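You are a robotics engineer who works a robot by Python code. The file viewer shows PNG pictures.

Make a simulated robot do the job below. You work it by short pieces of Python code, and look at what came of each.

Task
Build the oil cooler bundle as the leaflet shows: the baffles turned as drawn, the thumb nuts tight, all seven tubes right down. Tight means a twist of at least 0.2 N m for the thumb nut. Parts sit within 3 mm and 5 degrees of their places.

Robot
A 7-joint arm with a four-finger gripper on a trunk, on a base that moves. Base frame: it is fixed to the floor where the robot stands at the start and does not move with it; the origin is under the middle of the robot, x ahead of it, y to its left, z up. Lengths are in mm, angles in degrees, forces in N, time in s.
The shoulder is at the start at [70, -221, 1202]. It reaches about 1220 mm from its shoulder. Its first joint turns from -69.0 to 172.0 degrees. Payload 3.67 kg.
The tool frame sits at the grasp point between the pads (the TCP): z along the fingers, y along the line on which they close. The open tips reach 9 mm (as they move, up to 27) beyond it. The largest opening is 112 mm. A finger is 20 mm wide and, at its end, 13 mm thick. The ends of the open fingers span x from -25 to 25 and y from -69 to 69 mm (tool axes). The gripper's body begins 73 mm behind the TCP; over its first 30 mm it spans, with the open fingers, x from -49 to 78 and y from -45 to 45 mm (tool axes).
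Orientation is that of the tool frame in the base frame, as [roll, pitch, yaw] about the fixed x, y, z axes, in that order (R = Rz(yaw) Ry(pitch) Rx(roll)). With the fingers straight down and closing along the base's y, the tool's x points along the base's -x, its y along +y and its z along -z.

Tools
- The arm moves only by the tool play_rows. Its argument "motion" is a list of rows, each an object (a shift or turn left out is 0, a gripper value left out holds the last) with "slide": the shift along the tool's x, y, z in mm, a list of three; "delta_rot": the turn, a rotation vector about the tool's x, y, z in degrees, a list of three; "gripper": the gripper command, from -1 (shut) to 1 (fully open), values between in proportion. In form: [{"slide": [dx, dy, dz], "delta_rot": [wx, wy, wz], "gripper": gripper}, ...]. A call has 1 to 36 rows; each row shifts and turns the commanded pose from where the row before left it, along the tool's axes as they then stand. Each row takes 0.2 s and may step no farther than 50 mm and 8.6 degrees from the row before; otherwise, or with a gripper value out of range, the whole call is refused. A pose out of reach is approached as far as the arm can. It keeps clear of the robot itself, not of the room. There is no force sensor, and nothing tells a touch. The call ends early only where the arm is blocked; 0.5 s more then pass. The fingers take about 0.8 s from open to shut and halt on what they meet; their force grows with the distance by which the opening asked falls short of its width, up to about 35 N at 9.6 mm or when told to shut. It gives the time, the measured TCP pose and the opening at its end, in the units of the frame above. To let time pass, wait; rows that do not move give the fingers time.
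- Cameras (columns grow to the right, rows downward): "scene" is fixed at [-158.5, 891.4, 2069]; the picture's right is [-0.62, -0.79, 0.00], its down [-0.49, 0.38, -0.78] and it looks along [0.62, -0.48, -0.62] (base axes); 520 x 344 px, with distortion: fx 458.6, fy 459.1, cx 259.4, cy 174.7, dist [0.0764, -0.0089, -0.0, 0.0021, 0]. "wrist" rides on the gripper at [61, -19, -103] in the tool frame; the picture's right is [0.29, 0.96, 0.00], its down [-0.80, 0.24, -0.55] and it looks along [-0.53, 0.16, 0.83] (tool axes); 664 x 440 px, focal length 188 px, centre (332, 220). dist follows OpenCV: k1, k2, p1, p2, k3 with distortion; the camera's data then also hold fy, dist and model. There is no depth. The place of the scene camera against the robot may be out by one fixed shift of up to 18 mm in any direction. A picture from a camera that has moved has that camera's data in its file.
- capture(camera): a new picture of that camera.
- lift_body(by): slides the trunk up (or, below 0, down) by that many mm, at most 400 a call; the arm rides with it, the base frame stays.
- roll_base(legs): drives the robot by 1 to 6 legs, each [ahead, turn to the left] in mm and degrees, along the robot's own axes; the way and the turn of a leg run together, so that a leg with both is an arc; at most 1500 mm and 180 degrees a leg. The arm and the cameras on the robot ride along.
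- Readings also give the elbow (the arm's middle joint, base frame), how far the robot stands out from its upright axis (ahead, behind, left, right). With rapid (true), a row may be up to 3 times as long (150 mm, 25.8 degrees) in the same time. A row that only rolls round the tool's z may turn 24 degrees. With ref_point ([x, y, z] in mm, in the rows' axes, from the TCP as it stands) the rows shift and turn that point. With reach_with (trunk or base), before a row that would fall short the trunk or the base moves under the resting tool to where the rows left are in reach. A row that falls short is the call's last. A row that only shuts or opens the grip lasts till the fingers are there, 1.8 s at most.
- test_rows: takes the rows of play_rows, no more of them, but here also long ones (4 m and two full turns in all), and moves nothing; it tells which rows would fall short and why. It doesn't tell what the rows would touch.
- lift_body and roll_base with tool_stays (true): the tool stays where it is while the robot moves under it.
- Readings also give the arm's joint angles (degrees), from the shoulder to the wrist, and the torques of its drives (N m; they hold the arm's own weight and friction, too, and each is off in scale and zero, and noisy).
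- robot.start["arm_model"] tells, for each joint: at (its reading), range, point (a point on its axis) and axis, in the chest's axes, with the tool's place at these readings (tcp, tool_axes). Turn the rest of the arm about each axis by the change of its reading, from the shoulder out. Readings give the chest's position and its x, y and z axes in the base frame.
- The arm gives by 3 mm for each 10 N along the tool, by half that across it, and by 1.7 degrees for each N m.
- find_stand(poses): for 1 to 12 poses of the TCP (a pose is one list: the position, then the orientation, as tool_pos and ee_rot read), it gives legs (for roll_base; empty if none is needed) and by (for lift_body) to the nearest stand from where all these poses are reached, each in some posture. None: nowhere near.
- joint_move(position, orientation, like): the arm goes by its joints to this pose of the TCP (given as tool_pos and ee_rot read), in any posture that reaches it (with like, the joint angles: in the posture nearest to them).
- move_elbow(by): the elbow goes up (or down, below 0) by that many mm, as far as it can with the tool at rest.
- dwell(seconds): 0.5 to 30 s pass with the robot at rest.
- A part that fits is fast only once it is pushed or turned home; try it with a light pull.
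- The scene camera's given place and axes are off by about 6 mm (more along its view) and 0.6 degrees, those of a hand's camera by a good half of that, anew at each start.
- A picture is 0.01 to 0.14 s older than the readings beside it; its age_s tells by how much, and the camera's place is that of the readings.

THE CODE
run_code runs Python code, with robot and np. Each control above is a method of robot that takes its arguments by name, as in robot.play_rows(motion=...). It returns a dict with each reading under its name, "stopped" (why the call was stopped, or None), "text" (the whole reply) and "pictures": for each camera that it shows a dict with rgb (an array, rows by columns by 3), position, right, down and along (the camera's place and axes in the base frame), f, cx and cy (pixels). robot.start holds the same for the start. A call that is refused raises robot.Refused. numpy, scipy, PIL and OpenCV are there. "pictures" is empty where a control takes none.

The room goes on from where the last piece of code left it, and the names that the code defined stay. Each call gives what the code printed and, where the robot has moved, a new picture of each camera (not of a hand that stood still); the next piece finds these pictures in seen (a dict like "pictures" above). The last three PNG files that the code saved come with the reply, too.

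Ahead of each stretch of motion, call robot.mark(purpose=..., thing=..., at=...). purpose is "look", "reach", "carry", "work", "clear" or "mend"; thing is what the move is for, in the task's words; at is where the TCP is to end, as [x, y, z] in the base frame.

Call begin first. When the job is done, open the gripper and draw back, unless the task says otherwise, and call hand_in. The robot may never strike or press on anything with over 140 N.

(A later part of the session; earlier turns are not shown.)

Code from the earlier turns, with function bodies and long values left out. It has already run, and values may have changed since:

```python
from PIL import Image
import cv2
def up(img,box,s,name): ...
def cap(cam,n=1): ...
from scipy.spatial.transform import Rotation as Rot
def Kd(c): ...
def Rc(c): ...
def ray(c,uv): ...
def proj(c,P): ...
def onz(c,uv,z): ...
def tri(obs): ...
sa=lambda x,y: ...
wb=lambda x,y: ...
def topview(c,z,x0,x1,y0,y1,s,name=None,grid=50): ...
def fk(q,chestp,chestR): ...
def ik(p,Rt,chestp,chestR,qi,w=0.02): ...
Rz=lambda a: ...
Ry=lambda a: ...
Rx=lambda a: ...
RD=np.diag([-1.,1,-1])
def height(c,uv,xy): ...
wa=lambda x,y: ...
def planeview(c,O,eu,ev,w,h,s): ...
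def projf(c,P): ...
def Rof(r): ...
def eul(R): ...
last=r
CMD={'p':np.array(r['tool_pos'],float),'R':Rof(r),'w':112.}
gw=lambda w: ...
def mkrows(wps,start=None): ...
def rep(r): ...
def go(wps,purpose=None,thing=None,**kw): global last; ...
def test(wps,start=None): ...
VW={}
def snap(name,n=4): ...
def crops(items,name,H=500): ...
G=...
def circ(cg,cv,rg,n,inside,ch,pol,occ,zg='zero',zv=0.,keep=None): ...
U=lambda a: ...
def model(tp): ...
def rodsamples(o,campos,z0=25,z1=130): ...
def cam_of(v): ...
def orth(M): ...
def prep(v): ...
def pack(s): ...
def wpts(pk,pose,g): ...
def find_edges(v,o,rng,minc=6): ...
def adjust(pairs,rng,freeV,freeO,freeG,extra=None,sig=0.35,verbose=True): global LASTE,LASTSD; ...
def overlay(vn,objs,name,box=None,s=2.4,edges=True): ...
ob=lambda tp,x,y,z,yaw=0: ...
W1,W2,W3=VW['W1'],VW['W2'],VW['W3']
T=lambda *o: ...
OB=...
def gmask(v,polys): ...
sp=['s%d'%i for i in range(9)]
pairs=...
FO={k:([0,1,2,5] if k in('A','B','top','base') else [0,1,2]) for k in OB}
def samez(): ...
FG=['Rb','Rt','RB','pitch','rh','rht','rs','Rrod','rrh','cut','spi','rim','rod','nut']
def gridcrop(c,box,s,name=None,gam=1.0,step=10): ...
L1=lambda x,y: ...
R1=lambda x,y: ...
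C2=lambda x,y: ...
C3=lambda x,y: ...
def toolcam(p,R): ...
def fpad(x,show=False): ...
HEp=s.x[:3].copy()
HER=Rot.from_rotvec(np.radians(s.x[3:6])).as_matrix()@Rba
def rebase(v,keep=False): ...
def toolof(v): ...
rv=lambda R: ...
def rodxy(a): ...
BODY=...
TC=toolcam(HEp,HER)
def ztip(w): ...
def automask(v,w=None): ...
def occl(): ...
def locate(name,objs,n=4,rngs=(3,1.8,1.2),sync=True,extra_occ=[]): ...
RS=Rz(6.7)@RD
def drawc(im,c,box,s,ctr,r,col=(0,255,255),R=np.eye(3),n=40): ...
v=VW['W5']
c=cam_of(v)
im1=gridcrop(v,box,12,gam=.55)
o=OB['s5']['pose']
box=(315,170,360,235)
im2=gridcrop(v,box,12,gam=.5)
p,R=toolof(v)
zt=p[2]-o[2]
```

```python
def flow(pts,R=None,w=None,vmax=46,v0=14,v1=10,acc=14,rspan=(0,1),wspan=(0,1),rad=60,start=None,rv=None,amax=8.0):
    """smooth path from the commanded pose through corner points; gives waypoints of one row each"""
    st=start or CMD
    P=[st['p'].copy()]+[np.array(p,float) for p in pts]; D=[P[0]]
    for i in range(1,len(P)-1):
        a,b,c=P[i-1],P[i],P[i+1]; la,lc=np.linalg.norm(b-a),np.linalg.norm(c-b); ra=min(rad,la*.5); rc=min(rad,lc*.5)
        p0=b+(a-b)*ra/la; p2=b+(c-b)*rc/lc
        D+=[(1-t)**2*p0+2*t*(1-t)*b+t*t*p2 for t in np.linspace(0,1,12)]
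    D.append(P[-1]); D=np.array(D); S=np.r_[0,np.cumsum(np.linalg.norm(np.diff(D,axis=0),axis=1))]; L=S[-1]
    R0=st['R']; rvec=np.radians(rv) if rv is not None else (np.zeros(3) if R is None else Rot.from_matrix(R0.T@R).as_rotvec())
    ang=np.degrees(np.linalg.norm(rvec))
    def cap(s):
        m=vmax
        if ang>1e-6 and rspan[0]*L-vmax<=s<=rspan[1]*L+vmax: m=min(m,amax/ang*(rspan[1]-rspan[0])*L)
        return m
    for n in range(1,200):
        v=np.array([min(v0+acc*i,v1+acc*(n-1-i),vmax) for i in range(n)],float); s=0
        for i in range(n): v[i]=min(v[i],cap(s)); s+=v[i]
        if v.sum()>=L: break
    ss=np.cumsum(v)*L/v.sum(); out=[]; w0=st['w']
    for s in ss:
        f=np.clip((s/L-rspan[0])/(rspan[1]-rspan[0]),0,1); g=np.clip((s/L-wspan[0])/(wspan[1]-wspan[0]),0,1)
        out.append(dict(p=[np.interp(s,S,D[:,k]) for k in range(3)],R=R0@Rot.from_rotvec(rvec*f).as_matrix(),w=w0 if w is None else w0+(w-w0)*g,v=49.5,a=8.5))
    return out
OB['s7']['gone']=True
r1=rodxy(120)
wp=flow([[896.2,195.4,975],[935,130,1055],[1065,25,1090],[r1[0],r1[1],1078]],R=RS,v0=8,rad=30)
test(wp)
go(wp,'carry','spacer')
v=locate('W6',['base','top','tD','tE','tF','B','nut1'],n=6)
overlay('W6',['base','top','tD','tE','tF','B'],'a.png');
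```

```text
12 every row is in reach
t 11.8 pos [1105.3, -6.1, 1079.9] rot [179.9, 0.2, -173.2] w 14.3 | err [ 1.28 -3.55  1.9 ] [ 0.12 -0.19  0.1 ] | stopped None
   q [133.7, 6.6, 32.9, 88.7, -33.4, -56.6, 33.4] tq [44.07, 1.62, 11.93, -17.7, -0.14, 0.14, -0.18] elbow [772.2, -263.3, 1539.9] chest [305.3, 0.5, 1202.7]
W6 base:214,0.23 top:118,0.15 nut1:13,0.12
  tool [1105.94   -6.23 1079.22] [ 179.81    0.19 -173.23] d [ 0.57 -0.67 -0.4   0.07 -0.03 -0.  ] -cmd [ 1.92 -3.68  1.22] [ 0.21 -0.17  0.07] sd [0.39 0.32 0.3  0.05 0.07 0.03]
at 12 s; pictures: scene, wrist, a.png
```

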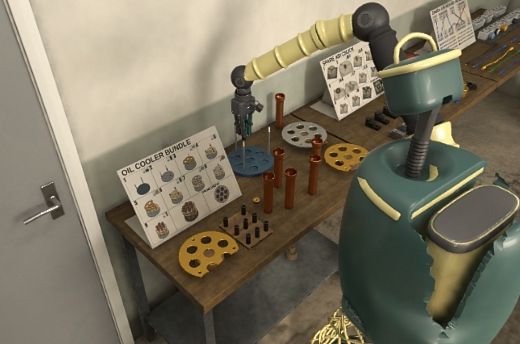

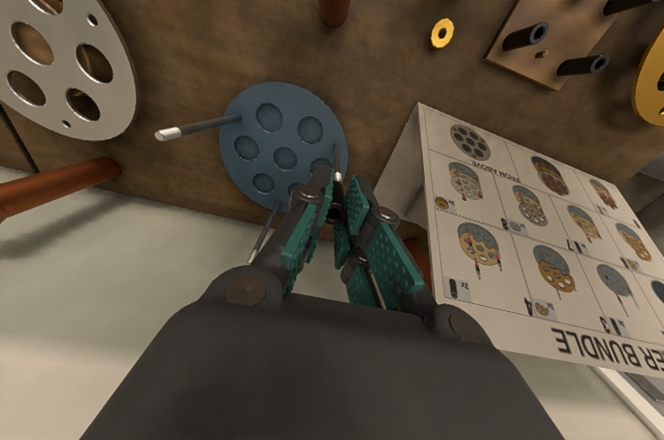

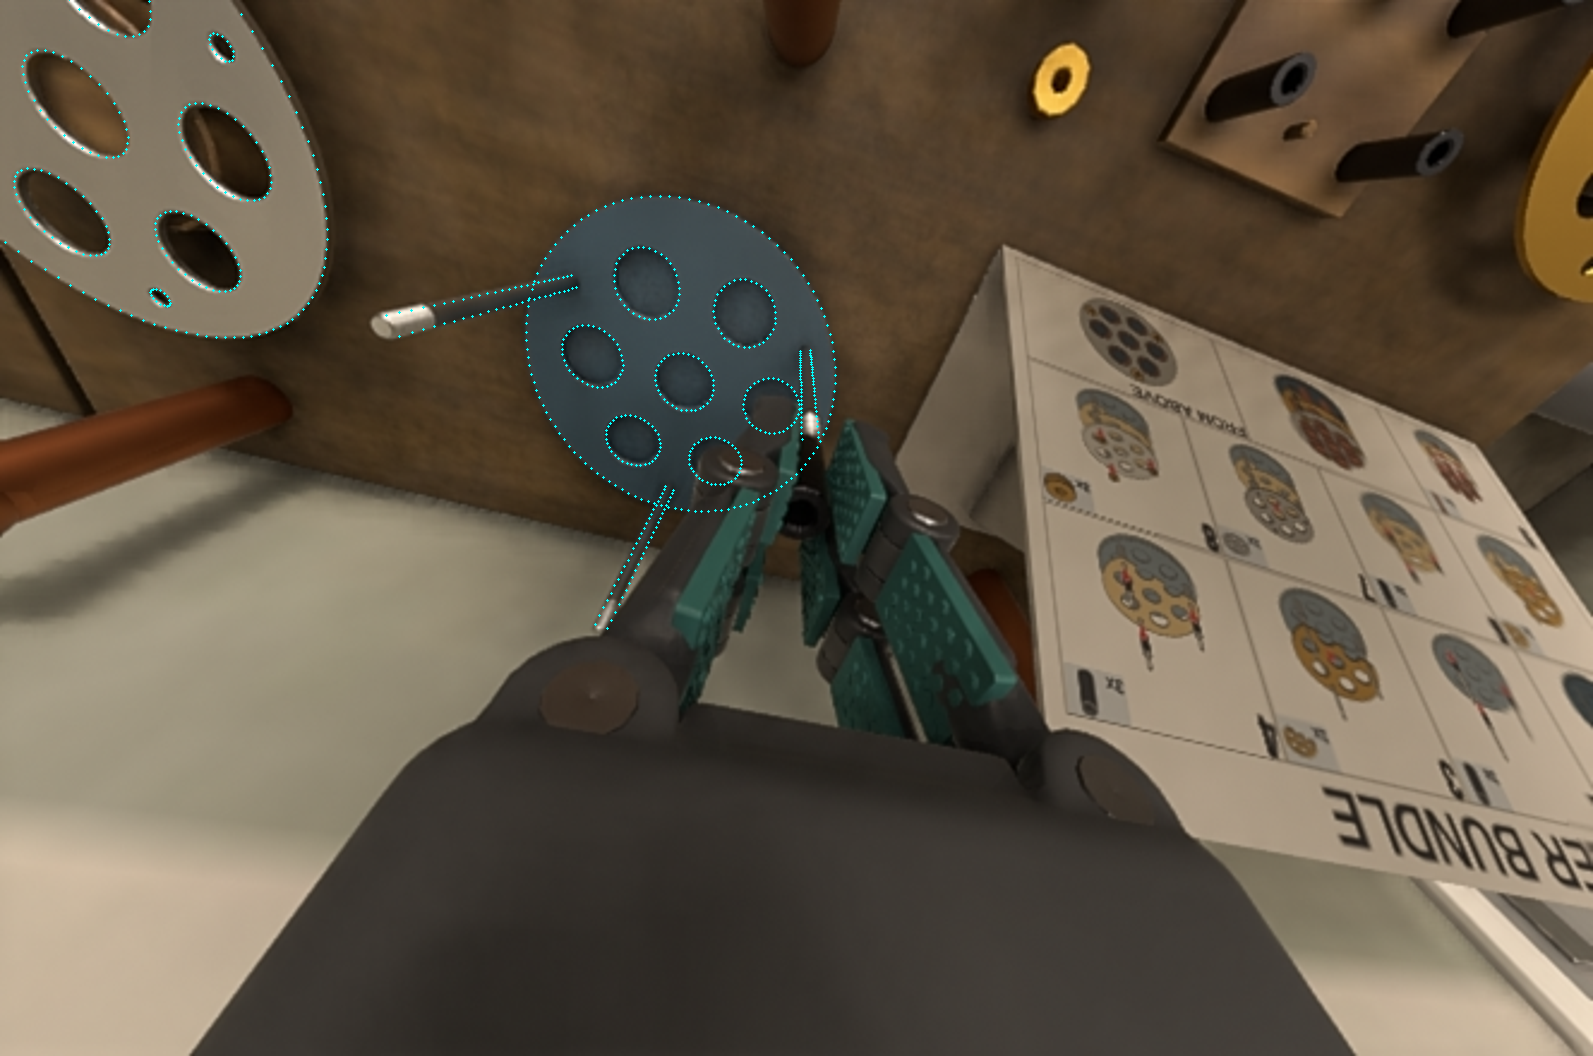

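```python
pairs+=[('W4',o) for o in ['A','base','nut1','s3','s4','s5','s7']]+[('W5',o) for o in ['A','base','nut1','s3','s4','s5','s6']]+[('W6',o) for o in ['base','top','nut1','s6','s8','A']]
FV={k:(0.7,0.15) for k in ['W0','W1','W2','W3','W4','W5','W6']}
for rng in (1.5,1.2): adjust(pairs,rng,FV,FO,FG,samez,verbose=rng==1.2)
print({k:round(float(v),2) for k,v in G.items()})
for k in OB: print(k,OB[k]['pose'])
for k in FV:
    p,R=toolof(VW[k]); print(k,VW[k]['d'],'tool',p,eul(R))
c6=cam_of(VW['W6'])
LB=np.array([959.5,500,857]); LR=np.array([998.9,85.9,857]); leu=(LR-LB)/np.linalg.norm(LR-LB); nb=np.cross([0,0,1],leu); lup=nb*.5+np.array([0,0,.866]); 
Image.fromarray(planeview(c6,LB+lup*310-10*leu,leu,-lup,440,320,3.6)).save('a.png')
print('tubeG',onz(c6,wa(985,585),851))
gridcrop(VW['W6'],(310,130,370,235),11,'b.png',gam=.6);
```

```text
W0/A:130,0.19 W1/A:68,0.16 W1/B:164,0.12 W1/base:243,0.16 W1/top:13,0.10 W1/nut1:13,0.09 W2/A:194,0.14 W2/B:33,0.20 W2/top:221,0.09 W2/base:114,0.18 W2/nut1:14,0.07 W3/A:190,0.16 W3/base:247,0.12 W3/nut1:13,0.09 W1/tA:40,0.32 W1/tB:44,0.12 W1/tC:48,0.12 W1/tD:12,0.10 W1/tE:43,0.40 W2/tA:46,0.07 W2/tB:48,0.08 W2/tC:23,0.09 W2/tD:19,0.09 W2/tE:33,0.56 W2/tF:28,0.22 W2/s0:20,0.15 W2/s1:20,0.15 W2/s2:20,0.22 W2/s3:20,0.21 W2/s4:20,0.38 W2/s5:20,0.38 W2/s6:20,0.22 W2/s7:20,0.23 W2/s8:20,0.30 W3/s1:11,0.35 W3/s2:18,0.28 W3/s3:15,0.26 W3/s4:15,0.29 W3/s5:20,0.19 W3/s6:19,0.29 W3/s7:20,0.26 W1/s2:20,0.36 W1/s1:20,0.38 W4/A:112,0.20 W4/base:151,0.17 W4/nut1:13,0.13 W4/s3:15,0.18 W4/s4:13,0.22 W4/s5:18,0.29 W4/s7:20,0.37 W5/A:120,0.21 W5/base:151,0.21 W5/nut1:13,0.11 W5/s3:18,0.24 W5/s4:16,0.34 W5/s5:18,0.23 W5/s6:8,0.19 W6/base:219,0.16 W6/top:118,0.12 W6/nut1:13,0.07 W6/s6:20,0.38 W6/s8:20,0.36 W6/A:11,0.12
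{'zero': 0.0, 'one': 1.0, 'Rb': 102.44, 'Rt': 104.44, 'RB': 104.25, 'pitch': 61.99, 'rh': 19.02, 'rht': 19.01, 'rs': 19.87, 'Rrod': 86.29, 'rrh': 4.63, 'cut': 58.32, 'spi': 4.81, 'spo': 7.7, 'rim': 22.13, 'rod': 3.33, 'nut': 13.07, 'nuti': 4.0, 'tb': 16.0}
A [794.15 373.47 887.63   0.     0.     6.95]
B [ 887.19 -401.51  887.63    0.      0.      6.71]
top [1136.2  -372.51  888.98    0.      0.      6.72]
base [1155.59  -70.85  866.55    0.      0.      7.54]
nut1 [931.59  64.27 863.5    0.     0.     0.  ]
tA [ 866.24   58.51 1024.24    0.      0.      0.  ]
tB [ 834.    -20.76 1024.24    0.      0.      0.  ]
tC [ 840.58 -149.25 1024.24    0.      0.      0.  ]
tE [ 920.86 -236.07 1024.24    0.      0.      0.  ]
tF [1294.18 -356.02 1024.24    0.      0.      0.  ]
tD [ 960.15  -67.77 1024.24    0.      0.      0.  ]
s0 [782.35 135.4  899.07   0.     0.     0.  ]
s1 [777.11 180.43 899.07   0.     0.     0.  ]
s2 [772.02 224.98 899.07   0.     0.     0.  ]
s3 [841.96 142.73 899.06   0.     0.     0.  ]
s4 [836.2  186.8  899.07   0.     0.     0.  ]
s5 [831.05 231.47 899.07   0.     0.     0.  ]
s6 [901.48 149.65 899.07   0.     0.     0.  ]
s7 [896.25 194.41 899.07   0.     0.     0.  ]
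s8 [891.33 239.04 899.07   0.     0.     0.  ]
W0 [-0.1  -0.11 -0.11  0.05  0.06 -0.  ] tool [ 630.21 -178.84 1091.17] [ 179.93   -0.1  -179.98]
W1 [-0.34  0.61 -0.8  -0.03 -0.08  0.04] tool [ 935.94 -177.23 1091.56] [ 180.     -0.06 -179.8 ]
W2 [ 0.19 -0.59  0.73 -0.02  0.04  0.01] tool [ 897.54   18.5  1103.78] [-179.95    0.17 -175.07]
W3 [-0.39 -0.17  0.44  0.02 -0.01 -0.03] tool [896.38 195.41 975.38] [ 179.9     0.29 -175.13]
W4 [-0.    0.03  0.78  0.02 -0.03 -0.02] tool [897.62 193.76 907.28] [-179.73   -0.25 -173.23]
W5 [ 0.19  0.61 -0.41  0.03  0.05  0.04] tool [895.98 195.08 906.62] [ 179.89    0.15 -173.21]
W6 [ 0.45 -0.39 -0.64  0.01  0.03  0.02] tool [1105.69   -6.02 1078.88] [ 179.86    0.13 -173.21]
tubeG [1233.12  244.44  851.  ]
at 12 s; pictures: a.png, b.png
```

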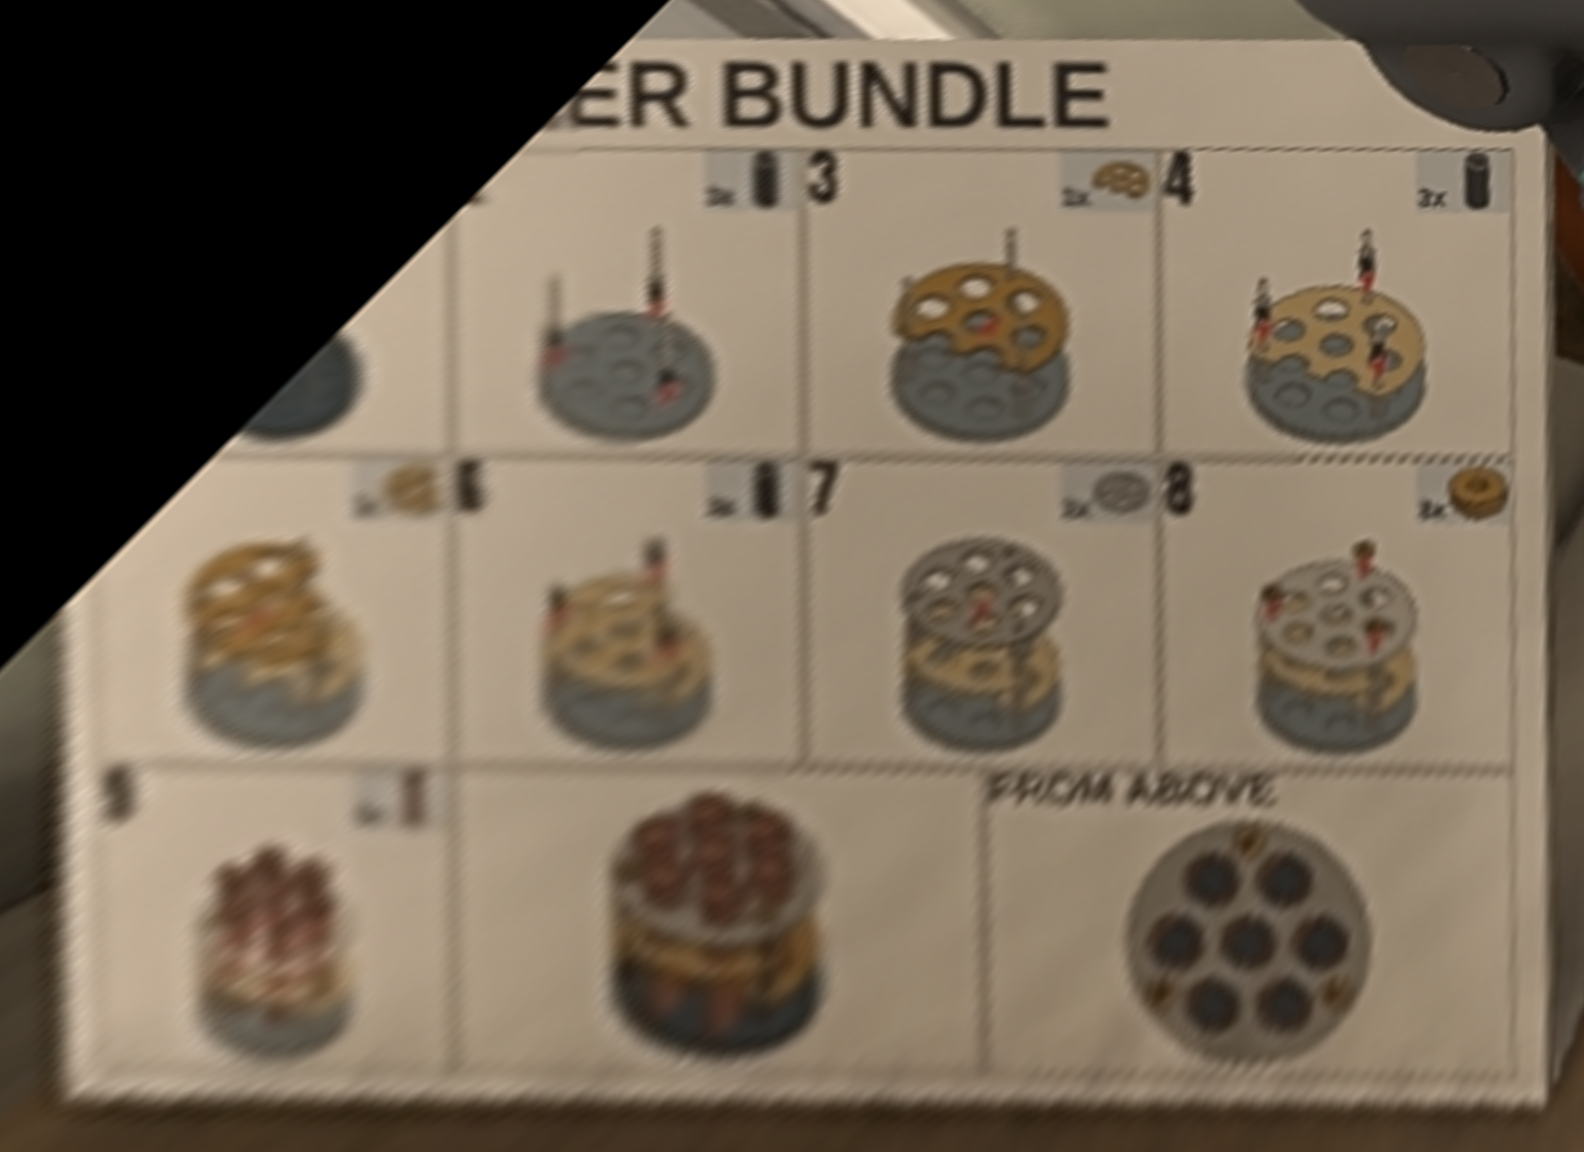

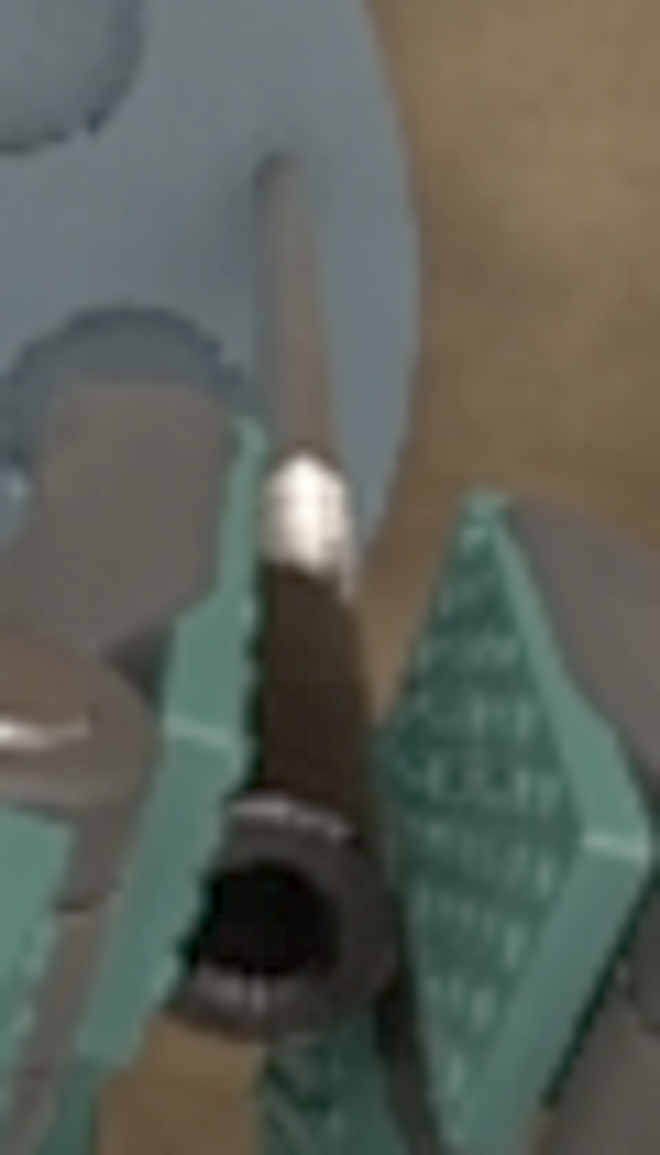

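```python
CUM=np.array([1.3,-1.2,0.1]); CUMR=np.zeros(3); BT=[]
def sync(v):
    global CUM,CUMR
    p,R=toolof(v); CUM=CUM+p-CMD['p']; CUMR=CUMR+rv(R@CMD['R'].T); CMD['p'],CMD['R']=p.copy(),R.copy(); BT.append((p.copy(),R.copy(),CUM.copy(),CUMR.copy()))
def locate(name,objs,n=4,rngs=(3,1.8,1.2),dosync=True,extra_occ=[]):
    v=snap(name,n); rebase(v); automask(v); v['occl']=occl()+extra_occ; v['objs']=objs
    for rg in rngs: out=adjust([(name,o) for o in objs],rg,{name:(.7,.15)},{},[],verbose=False)
    p,R=toolof(v)
    print(name,' '.join('%s:%d,%.2f'%((k[1],)+x) for k,x in out.items()))
    print('  tool',p,eul(R),'d',v['d'],'-cmd',p-CMD['p'],rv(R@CMD['R'].T),end=' ')
    if dosync: sync(v); print('cum',CUM,CUMR)
    return v
sync(VW['W6'])
BT+=[(np.array([896,195,907.]),RS,np.array([-.6,2.2,-.5]),np.array([-.1,0,0]))]
r1=rodxy(120); print(r1)
go([dict(p=[r1[0],r1[1],1072],R=RS,n=2)],'carry','spacer')
v=locate('W7',['base','top','nut1','s6','s8'],n=6)
box=(310,130,370,235); im=gridcrop(v,box,11,gam=.6)
drawc(im,TC,box,11,[0,0,7.6],9);drawc(im,TC,box,11,[0,0,7.6],4.5);drawc(im,TC,box,11,[0,0,47.6],9,(0,255,0))
for z in (866.5,1000): drawc(im,cam_of(v),box,11,[*r1,z],3,(255,0,0))
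Image.fromarray(im).save('a.png')
```

```text
[1103.02   -2.42]
t 12.5 pos [1102.9, -0.7, 1072.8] rot [179.9, 0.2, -173.2] w 14.3 | err [-0.12  1.72  0.8 ] [ 0.12 -0.19  0.1 ] | stopped None
   q [133.5, 6.1, 32.9, 89.1, -33.3, -55.9, 33.8] tq [44.7, 2.44, 12.18, -18.06, 0.07, 0.16, -0.17] elbow [771.4, -254.6, 1538.0] chest [305.5, 0.3, 1202.7]
W7 base:196,0.16 top:112,0.13 nut1:13,0.09 s6:20,0.42 s8:20,0.39
  tool [1102.77   -0.66 1072.34] [ 179.97    0.09 -173.2 ] d [ 0.41  0.51 -0.45 -0.08  0.07 -0.06] -cmd [-0.25  1.76  0.34] [ 0.04 -0.08  0.1 ] cum [0.8  0.77 0.11] [-0.02 -0.02  0.12]
at 13 s; pictures: scene, wrist, a.png
```

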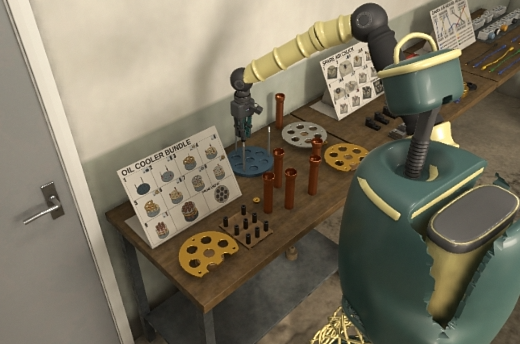

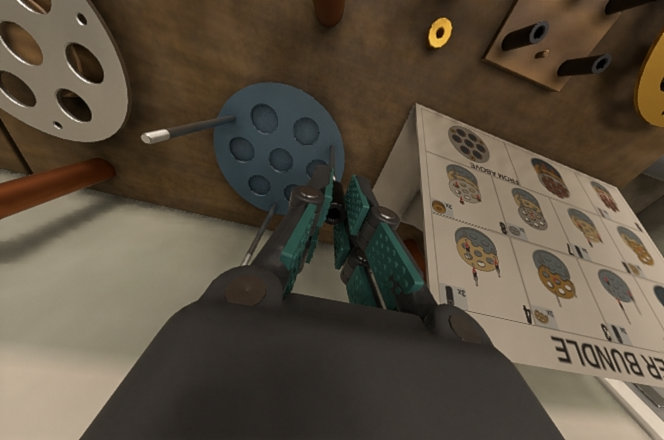

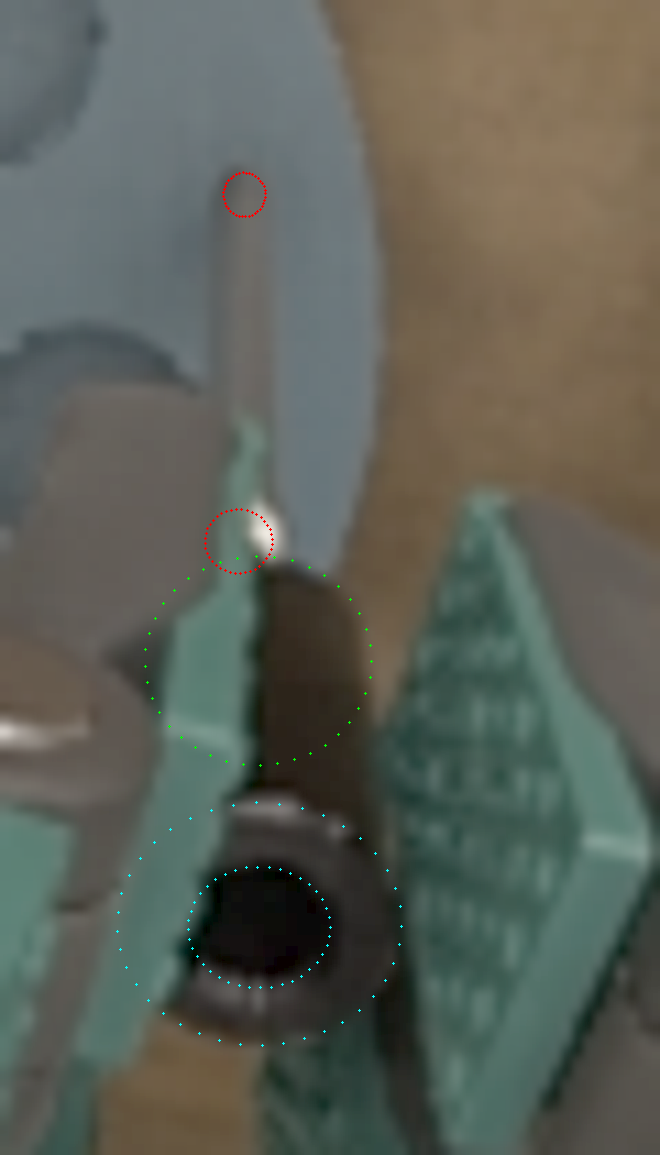

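```python
go([dict(p=[r1[0],r1[1]+.5,1070],R=RS,n=2),dict(p=[r1[0],r1[1]+.5,1056],v=5)],'carry','spacer')
v=locate('W8',['base','top','nut1','s6','s8'],n=4)
def inhand(v,zt,name='a.png',rod=None):
    box=(310,130,370,235); im=gridcrop(v,box,8,gam=.6)
    drawc(im,TC,box,8,[0,0,zt],9);drawc(im,TC,box,8,[0,0,zt],4.5);drawc(im,TC,box,8,[0,0,zt+40],9,(0,255,0))
    if rod is not None:
        for z in (866.5,1000): drawc(im,cam_of(v),box,8,[*rod,z],3,(255,0,0))
    if name: Image.fromarray(im).save(name)
    return im
inhand(v,7.6,rod=r1);
```

```text
t 13.8 pos [1101.8, -3.0, 1055.3] rot [-179.9, -0.1, -173.6] w 14.3 | err [-1.22 -1.08 -0.7 ] [-0.11  0.09 -0.3 ] | stopped None
   q [132.5, 5.7, 32.1, 89.2, -33.4, -54.8, 34.1] tq [44.8, 1.79, 11.46, -17.04, -0.01, 0.11, -0.24] elbow [777.4, -251.3, 1529.6] chest [305.5, 0.2, 1202.7]
W8 base:185,0.18 top:104,0.15 nut1:13,0.11 s6:19,0.41 s8:19,0.33
  tool [1102.56   -2.11 1056.06] [-179.89   -0.1  -173.54] d [ 1.21  0.36  0.99 -0.02  0.02  0.05] -cmd [-0.46 -0.19  0.06] [-0.12  0.08 -0.24] cum [0.34 0.59 0.16] [-0.14  0.06 -0.12]
at 14 s; pictures: scene, wrist, a.png
```

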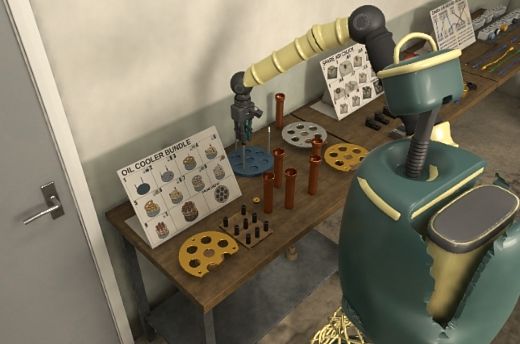

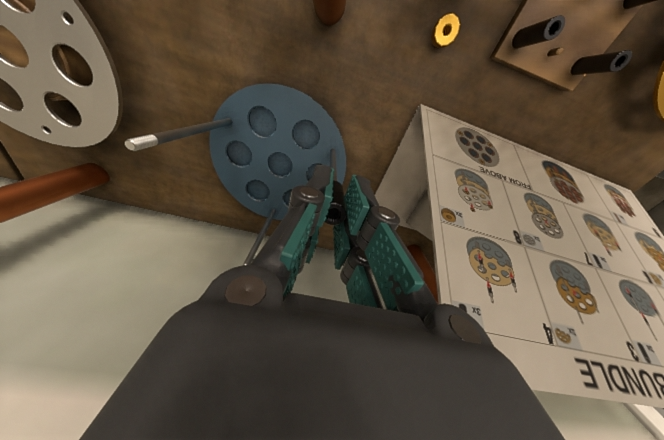

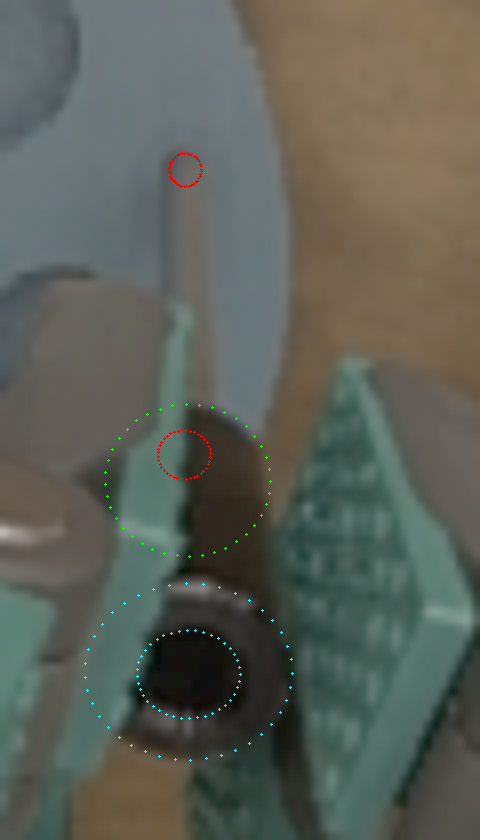

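```python
go(flow([[r1[0],r1[1],952]],R=RS,vmax=28,v0=12,v1=8),'carry','spacer')
v=locate('W9',['base','top','nut1'],n=4)
up(v['rgb'],(0,0,664,440),2,'a.png')
```

```text
t 15.5 pos [1103.4, -1.9, 949.8] rot [-179.9, 0.0, -173.6] w 14.3 | err [ 0.38  0.52 -2.2 ] [-0.1  -0.01 -0.3 ] | stopped None
   q [125.9, 3.4, 29.0, 89.7, -35.9, -46.5, 35.7] tq [47.38, 2.0, 12.39, -15.57, 0.11, -0.06, -0.29] elbow [814.7, -235.2, 1482.1] chest [305.4, 0.4, 1202.5]
W9 base:136,0.26
  tool [1102.9    -1.98  949.53] [-179.79   -0.18 -173.47] d [ 0.44  0.34 -0.24 -0.08  0.13  0.07] -cmd [-0.12  0.45 -2.47] [-0.23  0.16 -0.17] cum [ 0.22  1.03 -2.3 ] [-0.37  0.22 -0.29]
at 15 s; pictures: scene, wrist, a.png
```

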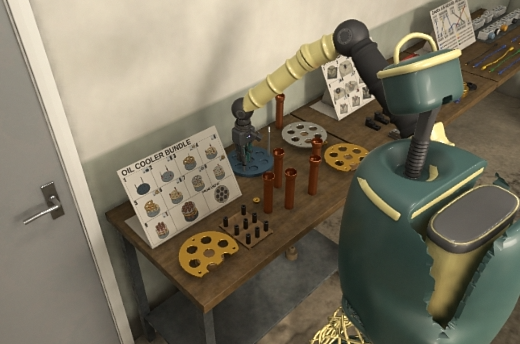

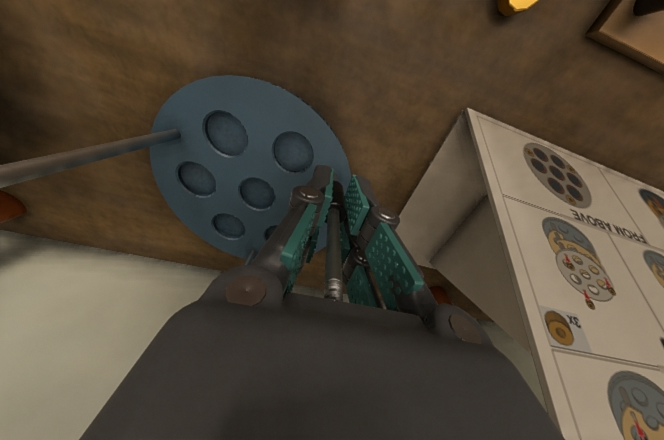

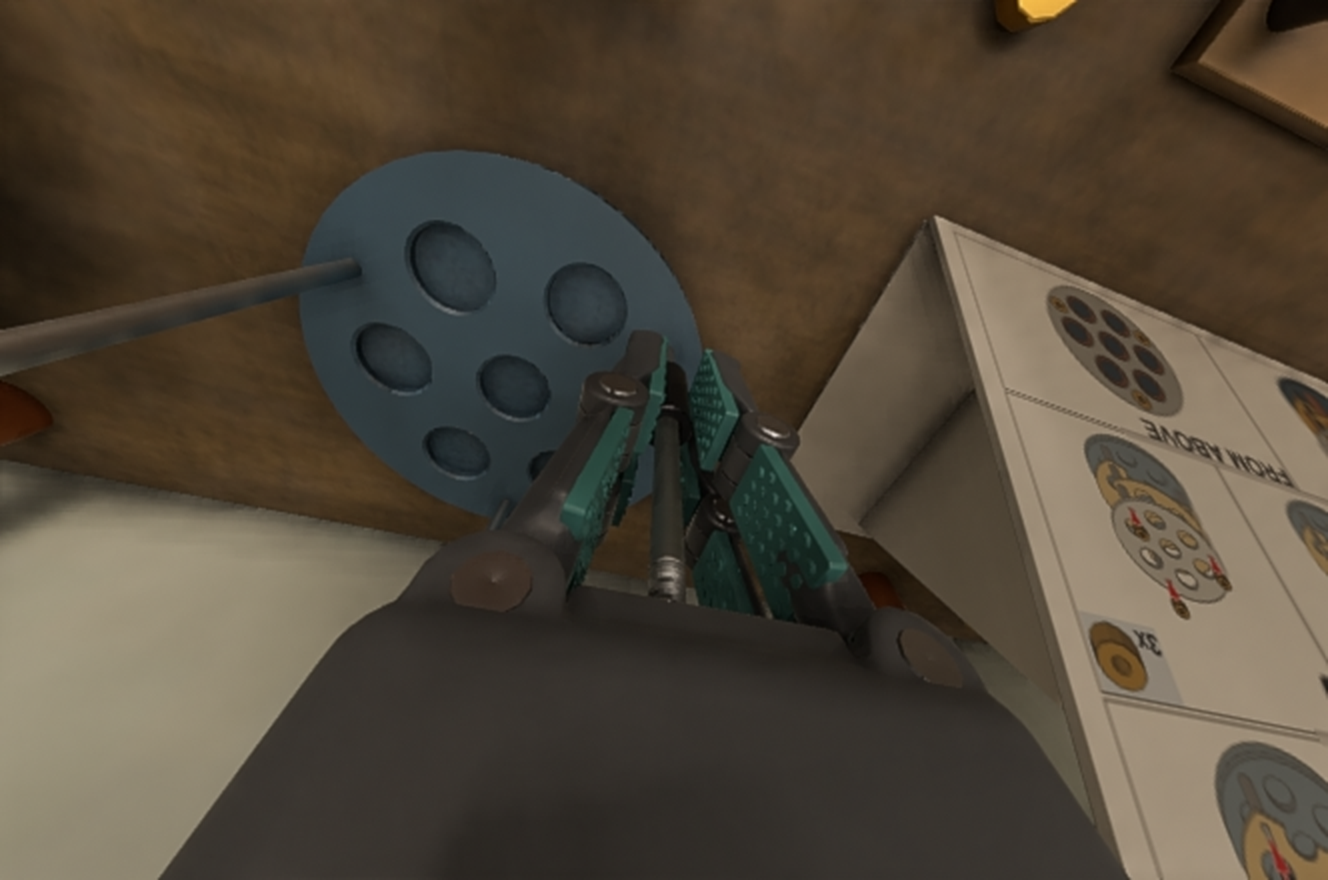

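```python
def bias(p,R):
    w=np.array([np.exp(-.5*(np.linalg.norm((b[0]-p)*[1,1,.5])/90)**2-.5*(np.linalg.norm(rv(b[1]@R.T))/30)**2) for b in BT]); 
    return (w@np.array([b[2] for b in BT]))/(w.sum()+.3),(w@np.array([b[3] for b in BT]))/(w.sum()+.3)
def aim(p,R):
    """commanded pose for a long move so that the true pose is p,R"""
    b,br=bias(np.array(p,float),R); return np.array(p,float)+CUM-b, Rot.from_rotvec(np.radians(CUMR-br)).as_matrix()@R
def settle(wp,tail=(2.5,.8)):
    """stretch the last row into a soft ending"""
    end=np.array(wp[-1]['p']); prev=np.array(wp[-2]['p']) if len(wp)>1 else CMD['p']; d=end-prev; L=np.linalg.norm(d); out=wp[:-1]
    rem=sum(tail)
    for t in tail:
        if rem<L*.7: out.append(dict(wp[-1],p=end-d/L*rem))
        rem-=t
    return out+[wp[-1]]
def to_spacer(s,zg,fromrod):
    o=OB[s]['pose']; p,R=aim([o[0],o[1],zg],RS); c=CMD['p']
    pts=[[c[0],c[1],1078],[1050,20,1085],[p[0]+15,p[1]-12,1040],[p[0],p[1],985],p]
    return settle(flow(pts,R=R,v0=14,v1=10,rad=22))
go([dict(w=20),dict(w=34),dict(n=1)],'clear','spacer')
wp=to_spacer('s6',914,True)
go(wp,'reach','spacer')
v=locate('W10',['A','base','nut1','s3','s4','s5','s6','s8'])
print(OB['s6']['pose'])
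up(v['rgb'],(0,0,664,440),2,'a.png')
```

```text
t 16.6 pos [1103.6, -2.2, 949.6] rot [-179.9, -0.1, -173.0] w 34.1 | err [ 0.7  -0.22  0.07] [ 0.12 -0.07  0.47] | stopped None
   q [125.8, 3.5, 29.1, 89.7, -36.0, -46.6, 35.2] tq [45.91, 2.68, 10.85, -16.27, -0.03, 0.01, -0.14] elbow [815.1, -231.7, 1482.2] chest [305.4, 0.4, 1202.5]
t 19.9 pos [901.1, 150.2, 914.1] rot [-179.7, -0.2, -173.5] w 34.1 | err [-1.    1.1   2.01] [-0.03 -0.05  0.09] | stopped None
   q [134.3, -12.9, 34.6, 108.0, -32.2, -31.5, 55.4] tq [37.15, 7.84, 6.83, -11.66, -0.18, -0.03, -0.14] elbow [755.2, -83.4, 1532.2] chest [305.3, -0.3, 1201.1]
W10 A:101,0.15 base:179,0.15 nut1:13,0.11 s3:13,0.60 s4:15,0.29 s5:16,0.51 s6:20,0.21 s8:9,0.22
  tool [900.71 149.68 914.35] [-179.89   -0.3  -173.49] d [ 0.14 -0.4   0.22  0.16  0.07  0.01] -cmd [-1.39  0.58  2.26] [0.15 0.06 0.09] cum [-1.17  1.62 -0.04] [-0.22  0.29 -0.2 ]
[901.48 149.65 899.07   0.     0.     0.  ]
at 20 s; pictures: scene, wrist, a.png
```

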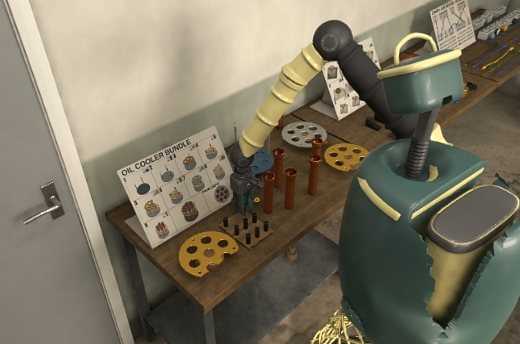

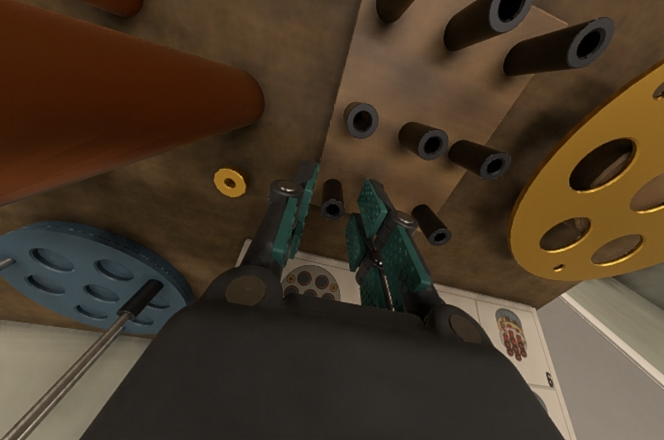

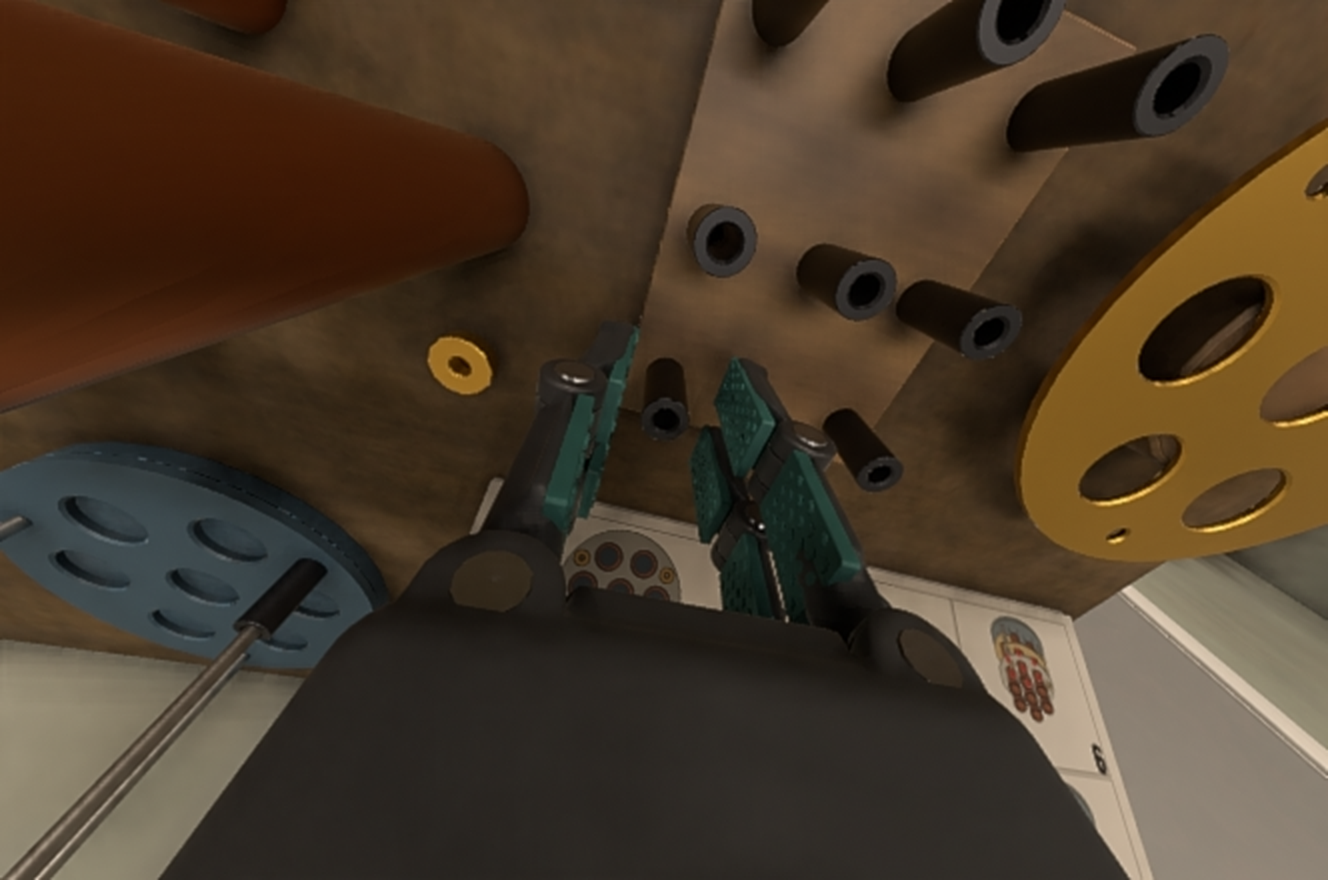

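```python
def grip_carry(s,a):
    o=OB[s]['pose']; c=CMD['p'].copy(); e=np.r_[o[:2]-c[:2],0]; zt=c[2]-o[2]
    e=e*.7 if np.linalg.norm(e)>.6 else e*0
    go([dict(p=c+e,w=24),dict(w=17),dict(w=4,n=2),dict(n=1)],'reach','spacer')
    assert 12.5<last['width']<16.5
    OB[s]['gone']=True; rr=rodxy(a); zh=1020+zt+40+7
    p,R=aim([rr[0],rr[1],zh],RS); c=CMD['p']
    pts=[[c[0],c[1],985],[c[0]+30,c[1]-20,1050],[1040,25,1106]]
    d=p-np.array(pts[-1]); d[2]=0; d/=np.linalg.norm(d)
    pts+=[[p[0]-d[0]*4,p[1]-d[1]*4,1106],p]
    go(settle(flow(pts,R=R,v0=8,v1=9,rad=28)),'carry','spacer')
    return zt
zt=grip_carry('s6',0)
v=locate('W11',['base','top','tF'],n=5)
print(rodxy(0),zt)
inhand(v,zt,'b.png',rodxy(0)); overlay('W11',['base','top','tF'],'a.png');
```

```text
t 22.1 pos [902.5, 149.8, 915.2] rot [-179.8, -0.2, -173.5] w 14.5 | err [1.25 0.14 0.85] [-0.08 -0.11 -0.01] | stopped None
   q [134.1, -12.7, 34.5, 107.9, -32.3, -31.6, 55.2] tq [36.51, 8.7, 7.69, -12.47, 0.07, 0.07, -0.06] elbow [756.7, -86.9, 1528.6] chest [305.1, -0.4, 1201.1]
t 25.9 pos [1240.1, -59.9, 1080.7] rot [180.0, -0.1, -173.6] w 14.5 | err [ 0.61 -1.77 -1.88] [ 0.11 -0.13 -0.14] | stopped None
   q [122.7, 6.3, 32.6, 64.3, -32.9, -67.9, 21.6] tq [51.36, 0.88, 11.41, -18.53, 0.03, 0.1, -0.19] elbow [827.1, -256.1, 1454.6] chest [305.1, -0.6, 1201.2]
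W11 base:235,0.20 top:31,0.24
  tool [1239.42  -59.76 1081.32] [-179.94   -0.11 -173.37] d [-0.08  0.25  1.06 -0.08 -0.01  0.12] -cmd [-0.07 -1.63 -1.26] [ 0.05 -0.13  0.08] cum [-1.24 -0.01 -1.3 ] [-0.18  0.16 -0.11]
[1241.14  -59.53] 15.279494282949258
at 26 s; pictures: scene, wrist, b.png, a.png
```

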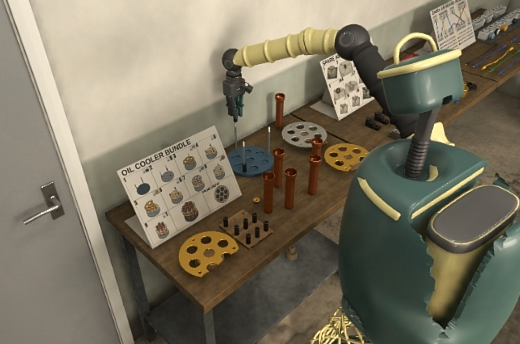

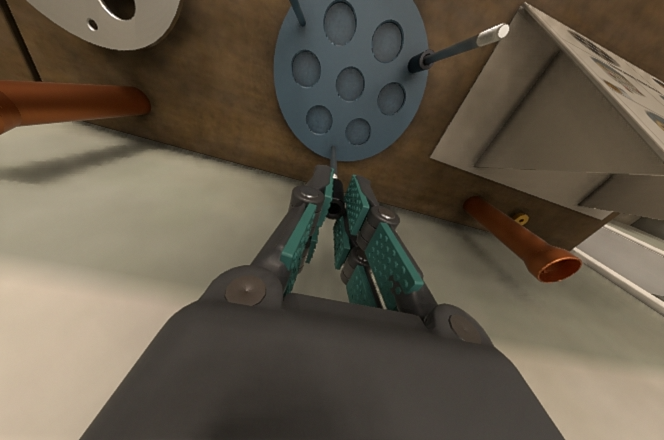

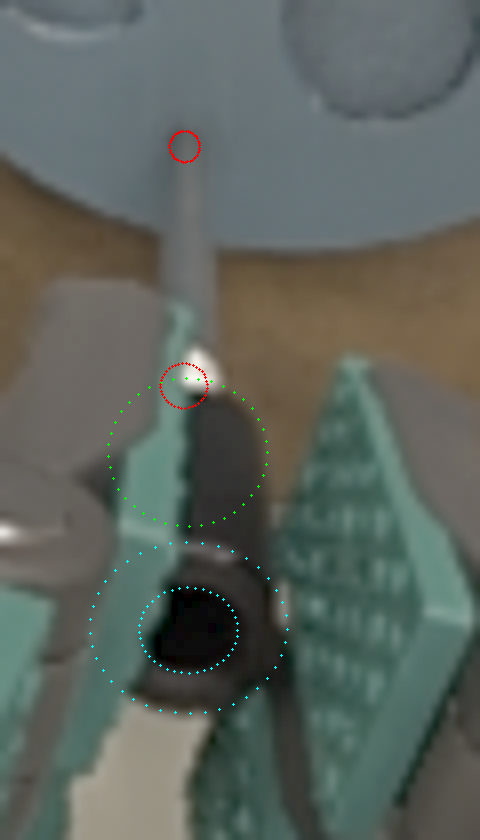

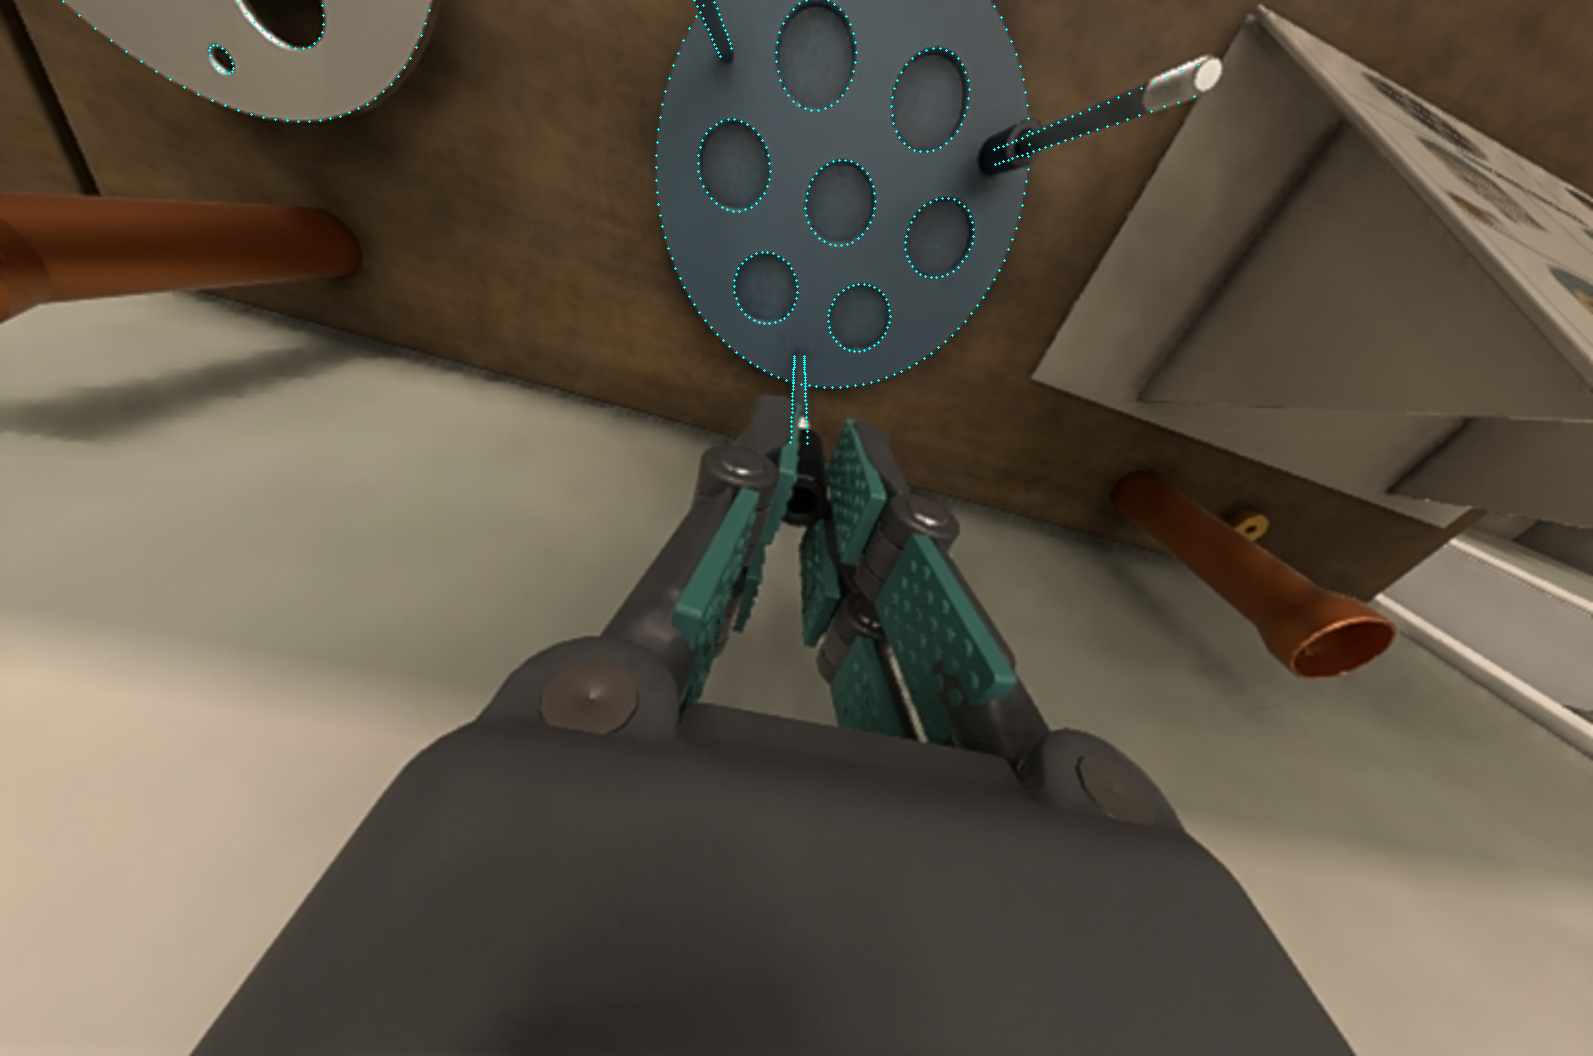

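```python
c11=cam_of(VW['W11'])
OB['tG']=ob('tube',*onz(c11,wa(1342,646),1024.2)); OB['nut3']=ob('nut',*onz(c11,wa(1251,527),863.5)); print(OB['tG'],OB['nut3'])
def thread_on(a,zt,zend,off=(0,0),gain=.7):
    rr=rodxy(a)-np.array(off); c=CMD['p'].copy(); e=(rr-c[:2])*gain; q=c[:2]+e; z0=1020+zt+40
    wp=[dict(p=[*q,c[2]-1.5],R=RS,n=2),dict(p=[*q,z0-6],v=4)]
    _,st=mkrows(wp)
    wp+=settle(flow([[*q,zend]],vmax=30,v0=9,v1=8,acc=10,start=st))
    go(wp,'carry','spacer')
thread_on(0,zt,952,off=(.7,0))
v=locate('W12',['base'],n=4)
inhand(v,zt,'b.png',rodxy(0));
```

```text
{'type': 'tube', 'pose': array([1229.46,  239.07, 1024.2 ,    0.  ,    0.  ,    0.  ])} {'type': 'nut', 'pose': array([1217.25,  347.79,  863.5 ,    0.  ,    0.  ,    0.  ])}
t 29.1 pos [1240.2, -59.2, 952.8] rot [180.0, -0.2, -173.6] w 14.5 | err [0.06 0.4  0.8 ] [-0.02  0.2  -0.3 ] | stopped None
   q [115.2, 5.3, 30.1, 65.3, -34.7, -59.1, 22.7] tq [51.39, 0.59, 10.71, -18.59, -0.1, 0.06, -0.12] elbow [857.4, -249.7, 1394.3] chest [304.8, 0.1, 1203.5]
W12 base:135,0.16
  tool [1240.83  -59.48  952.14] [-179.94   -0.19 -173.44] d [ 0.03 -0.22 -0.03 -0.07 -0.01  0.09] -cmd [0.7  0.12 0.14] [-0.09  0.18 -0.14] cum [-0.54  0.1  -1.16] [-0.26  0.34 -0.26]
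at 29 s; pictures: scene, wrist, b.png
```

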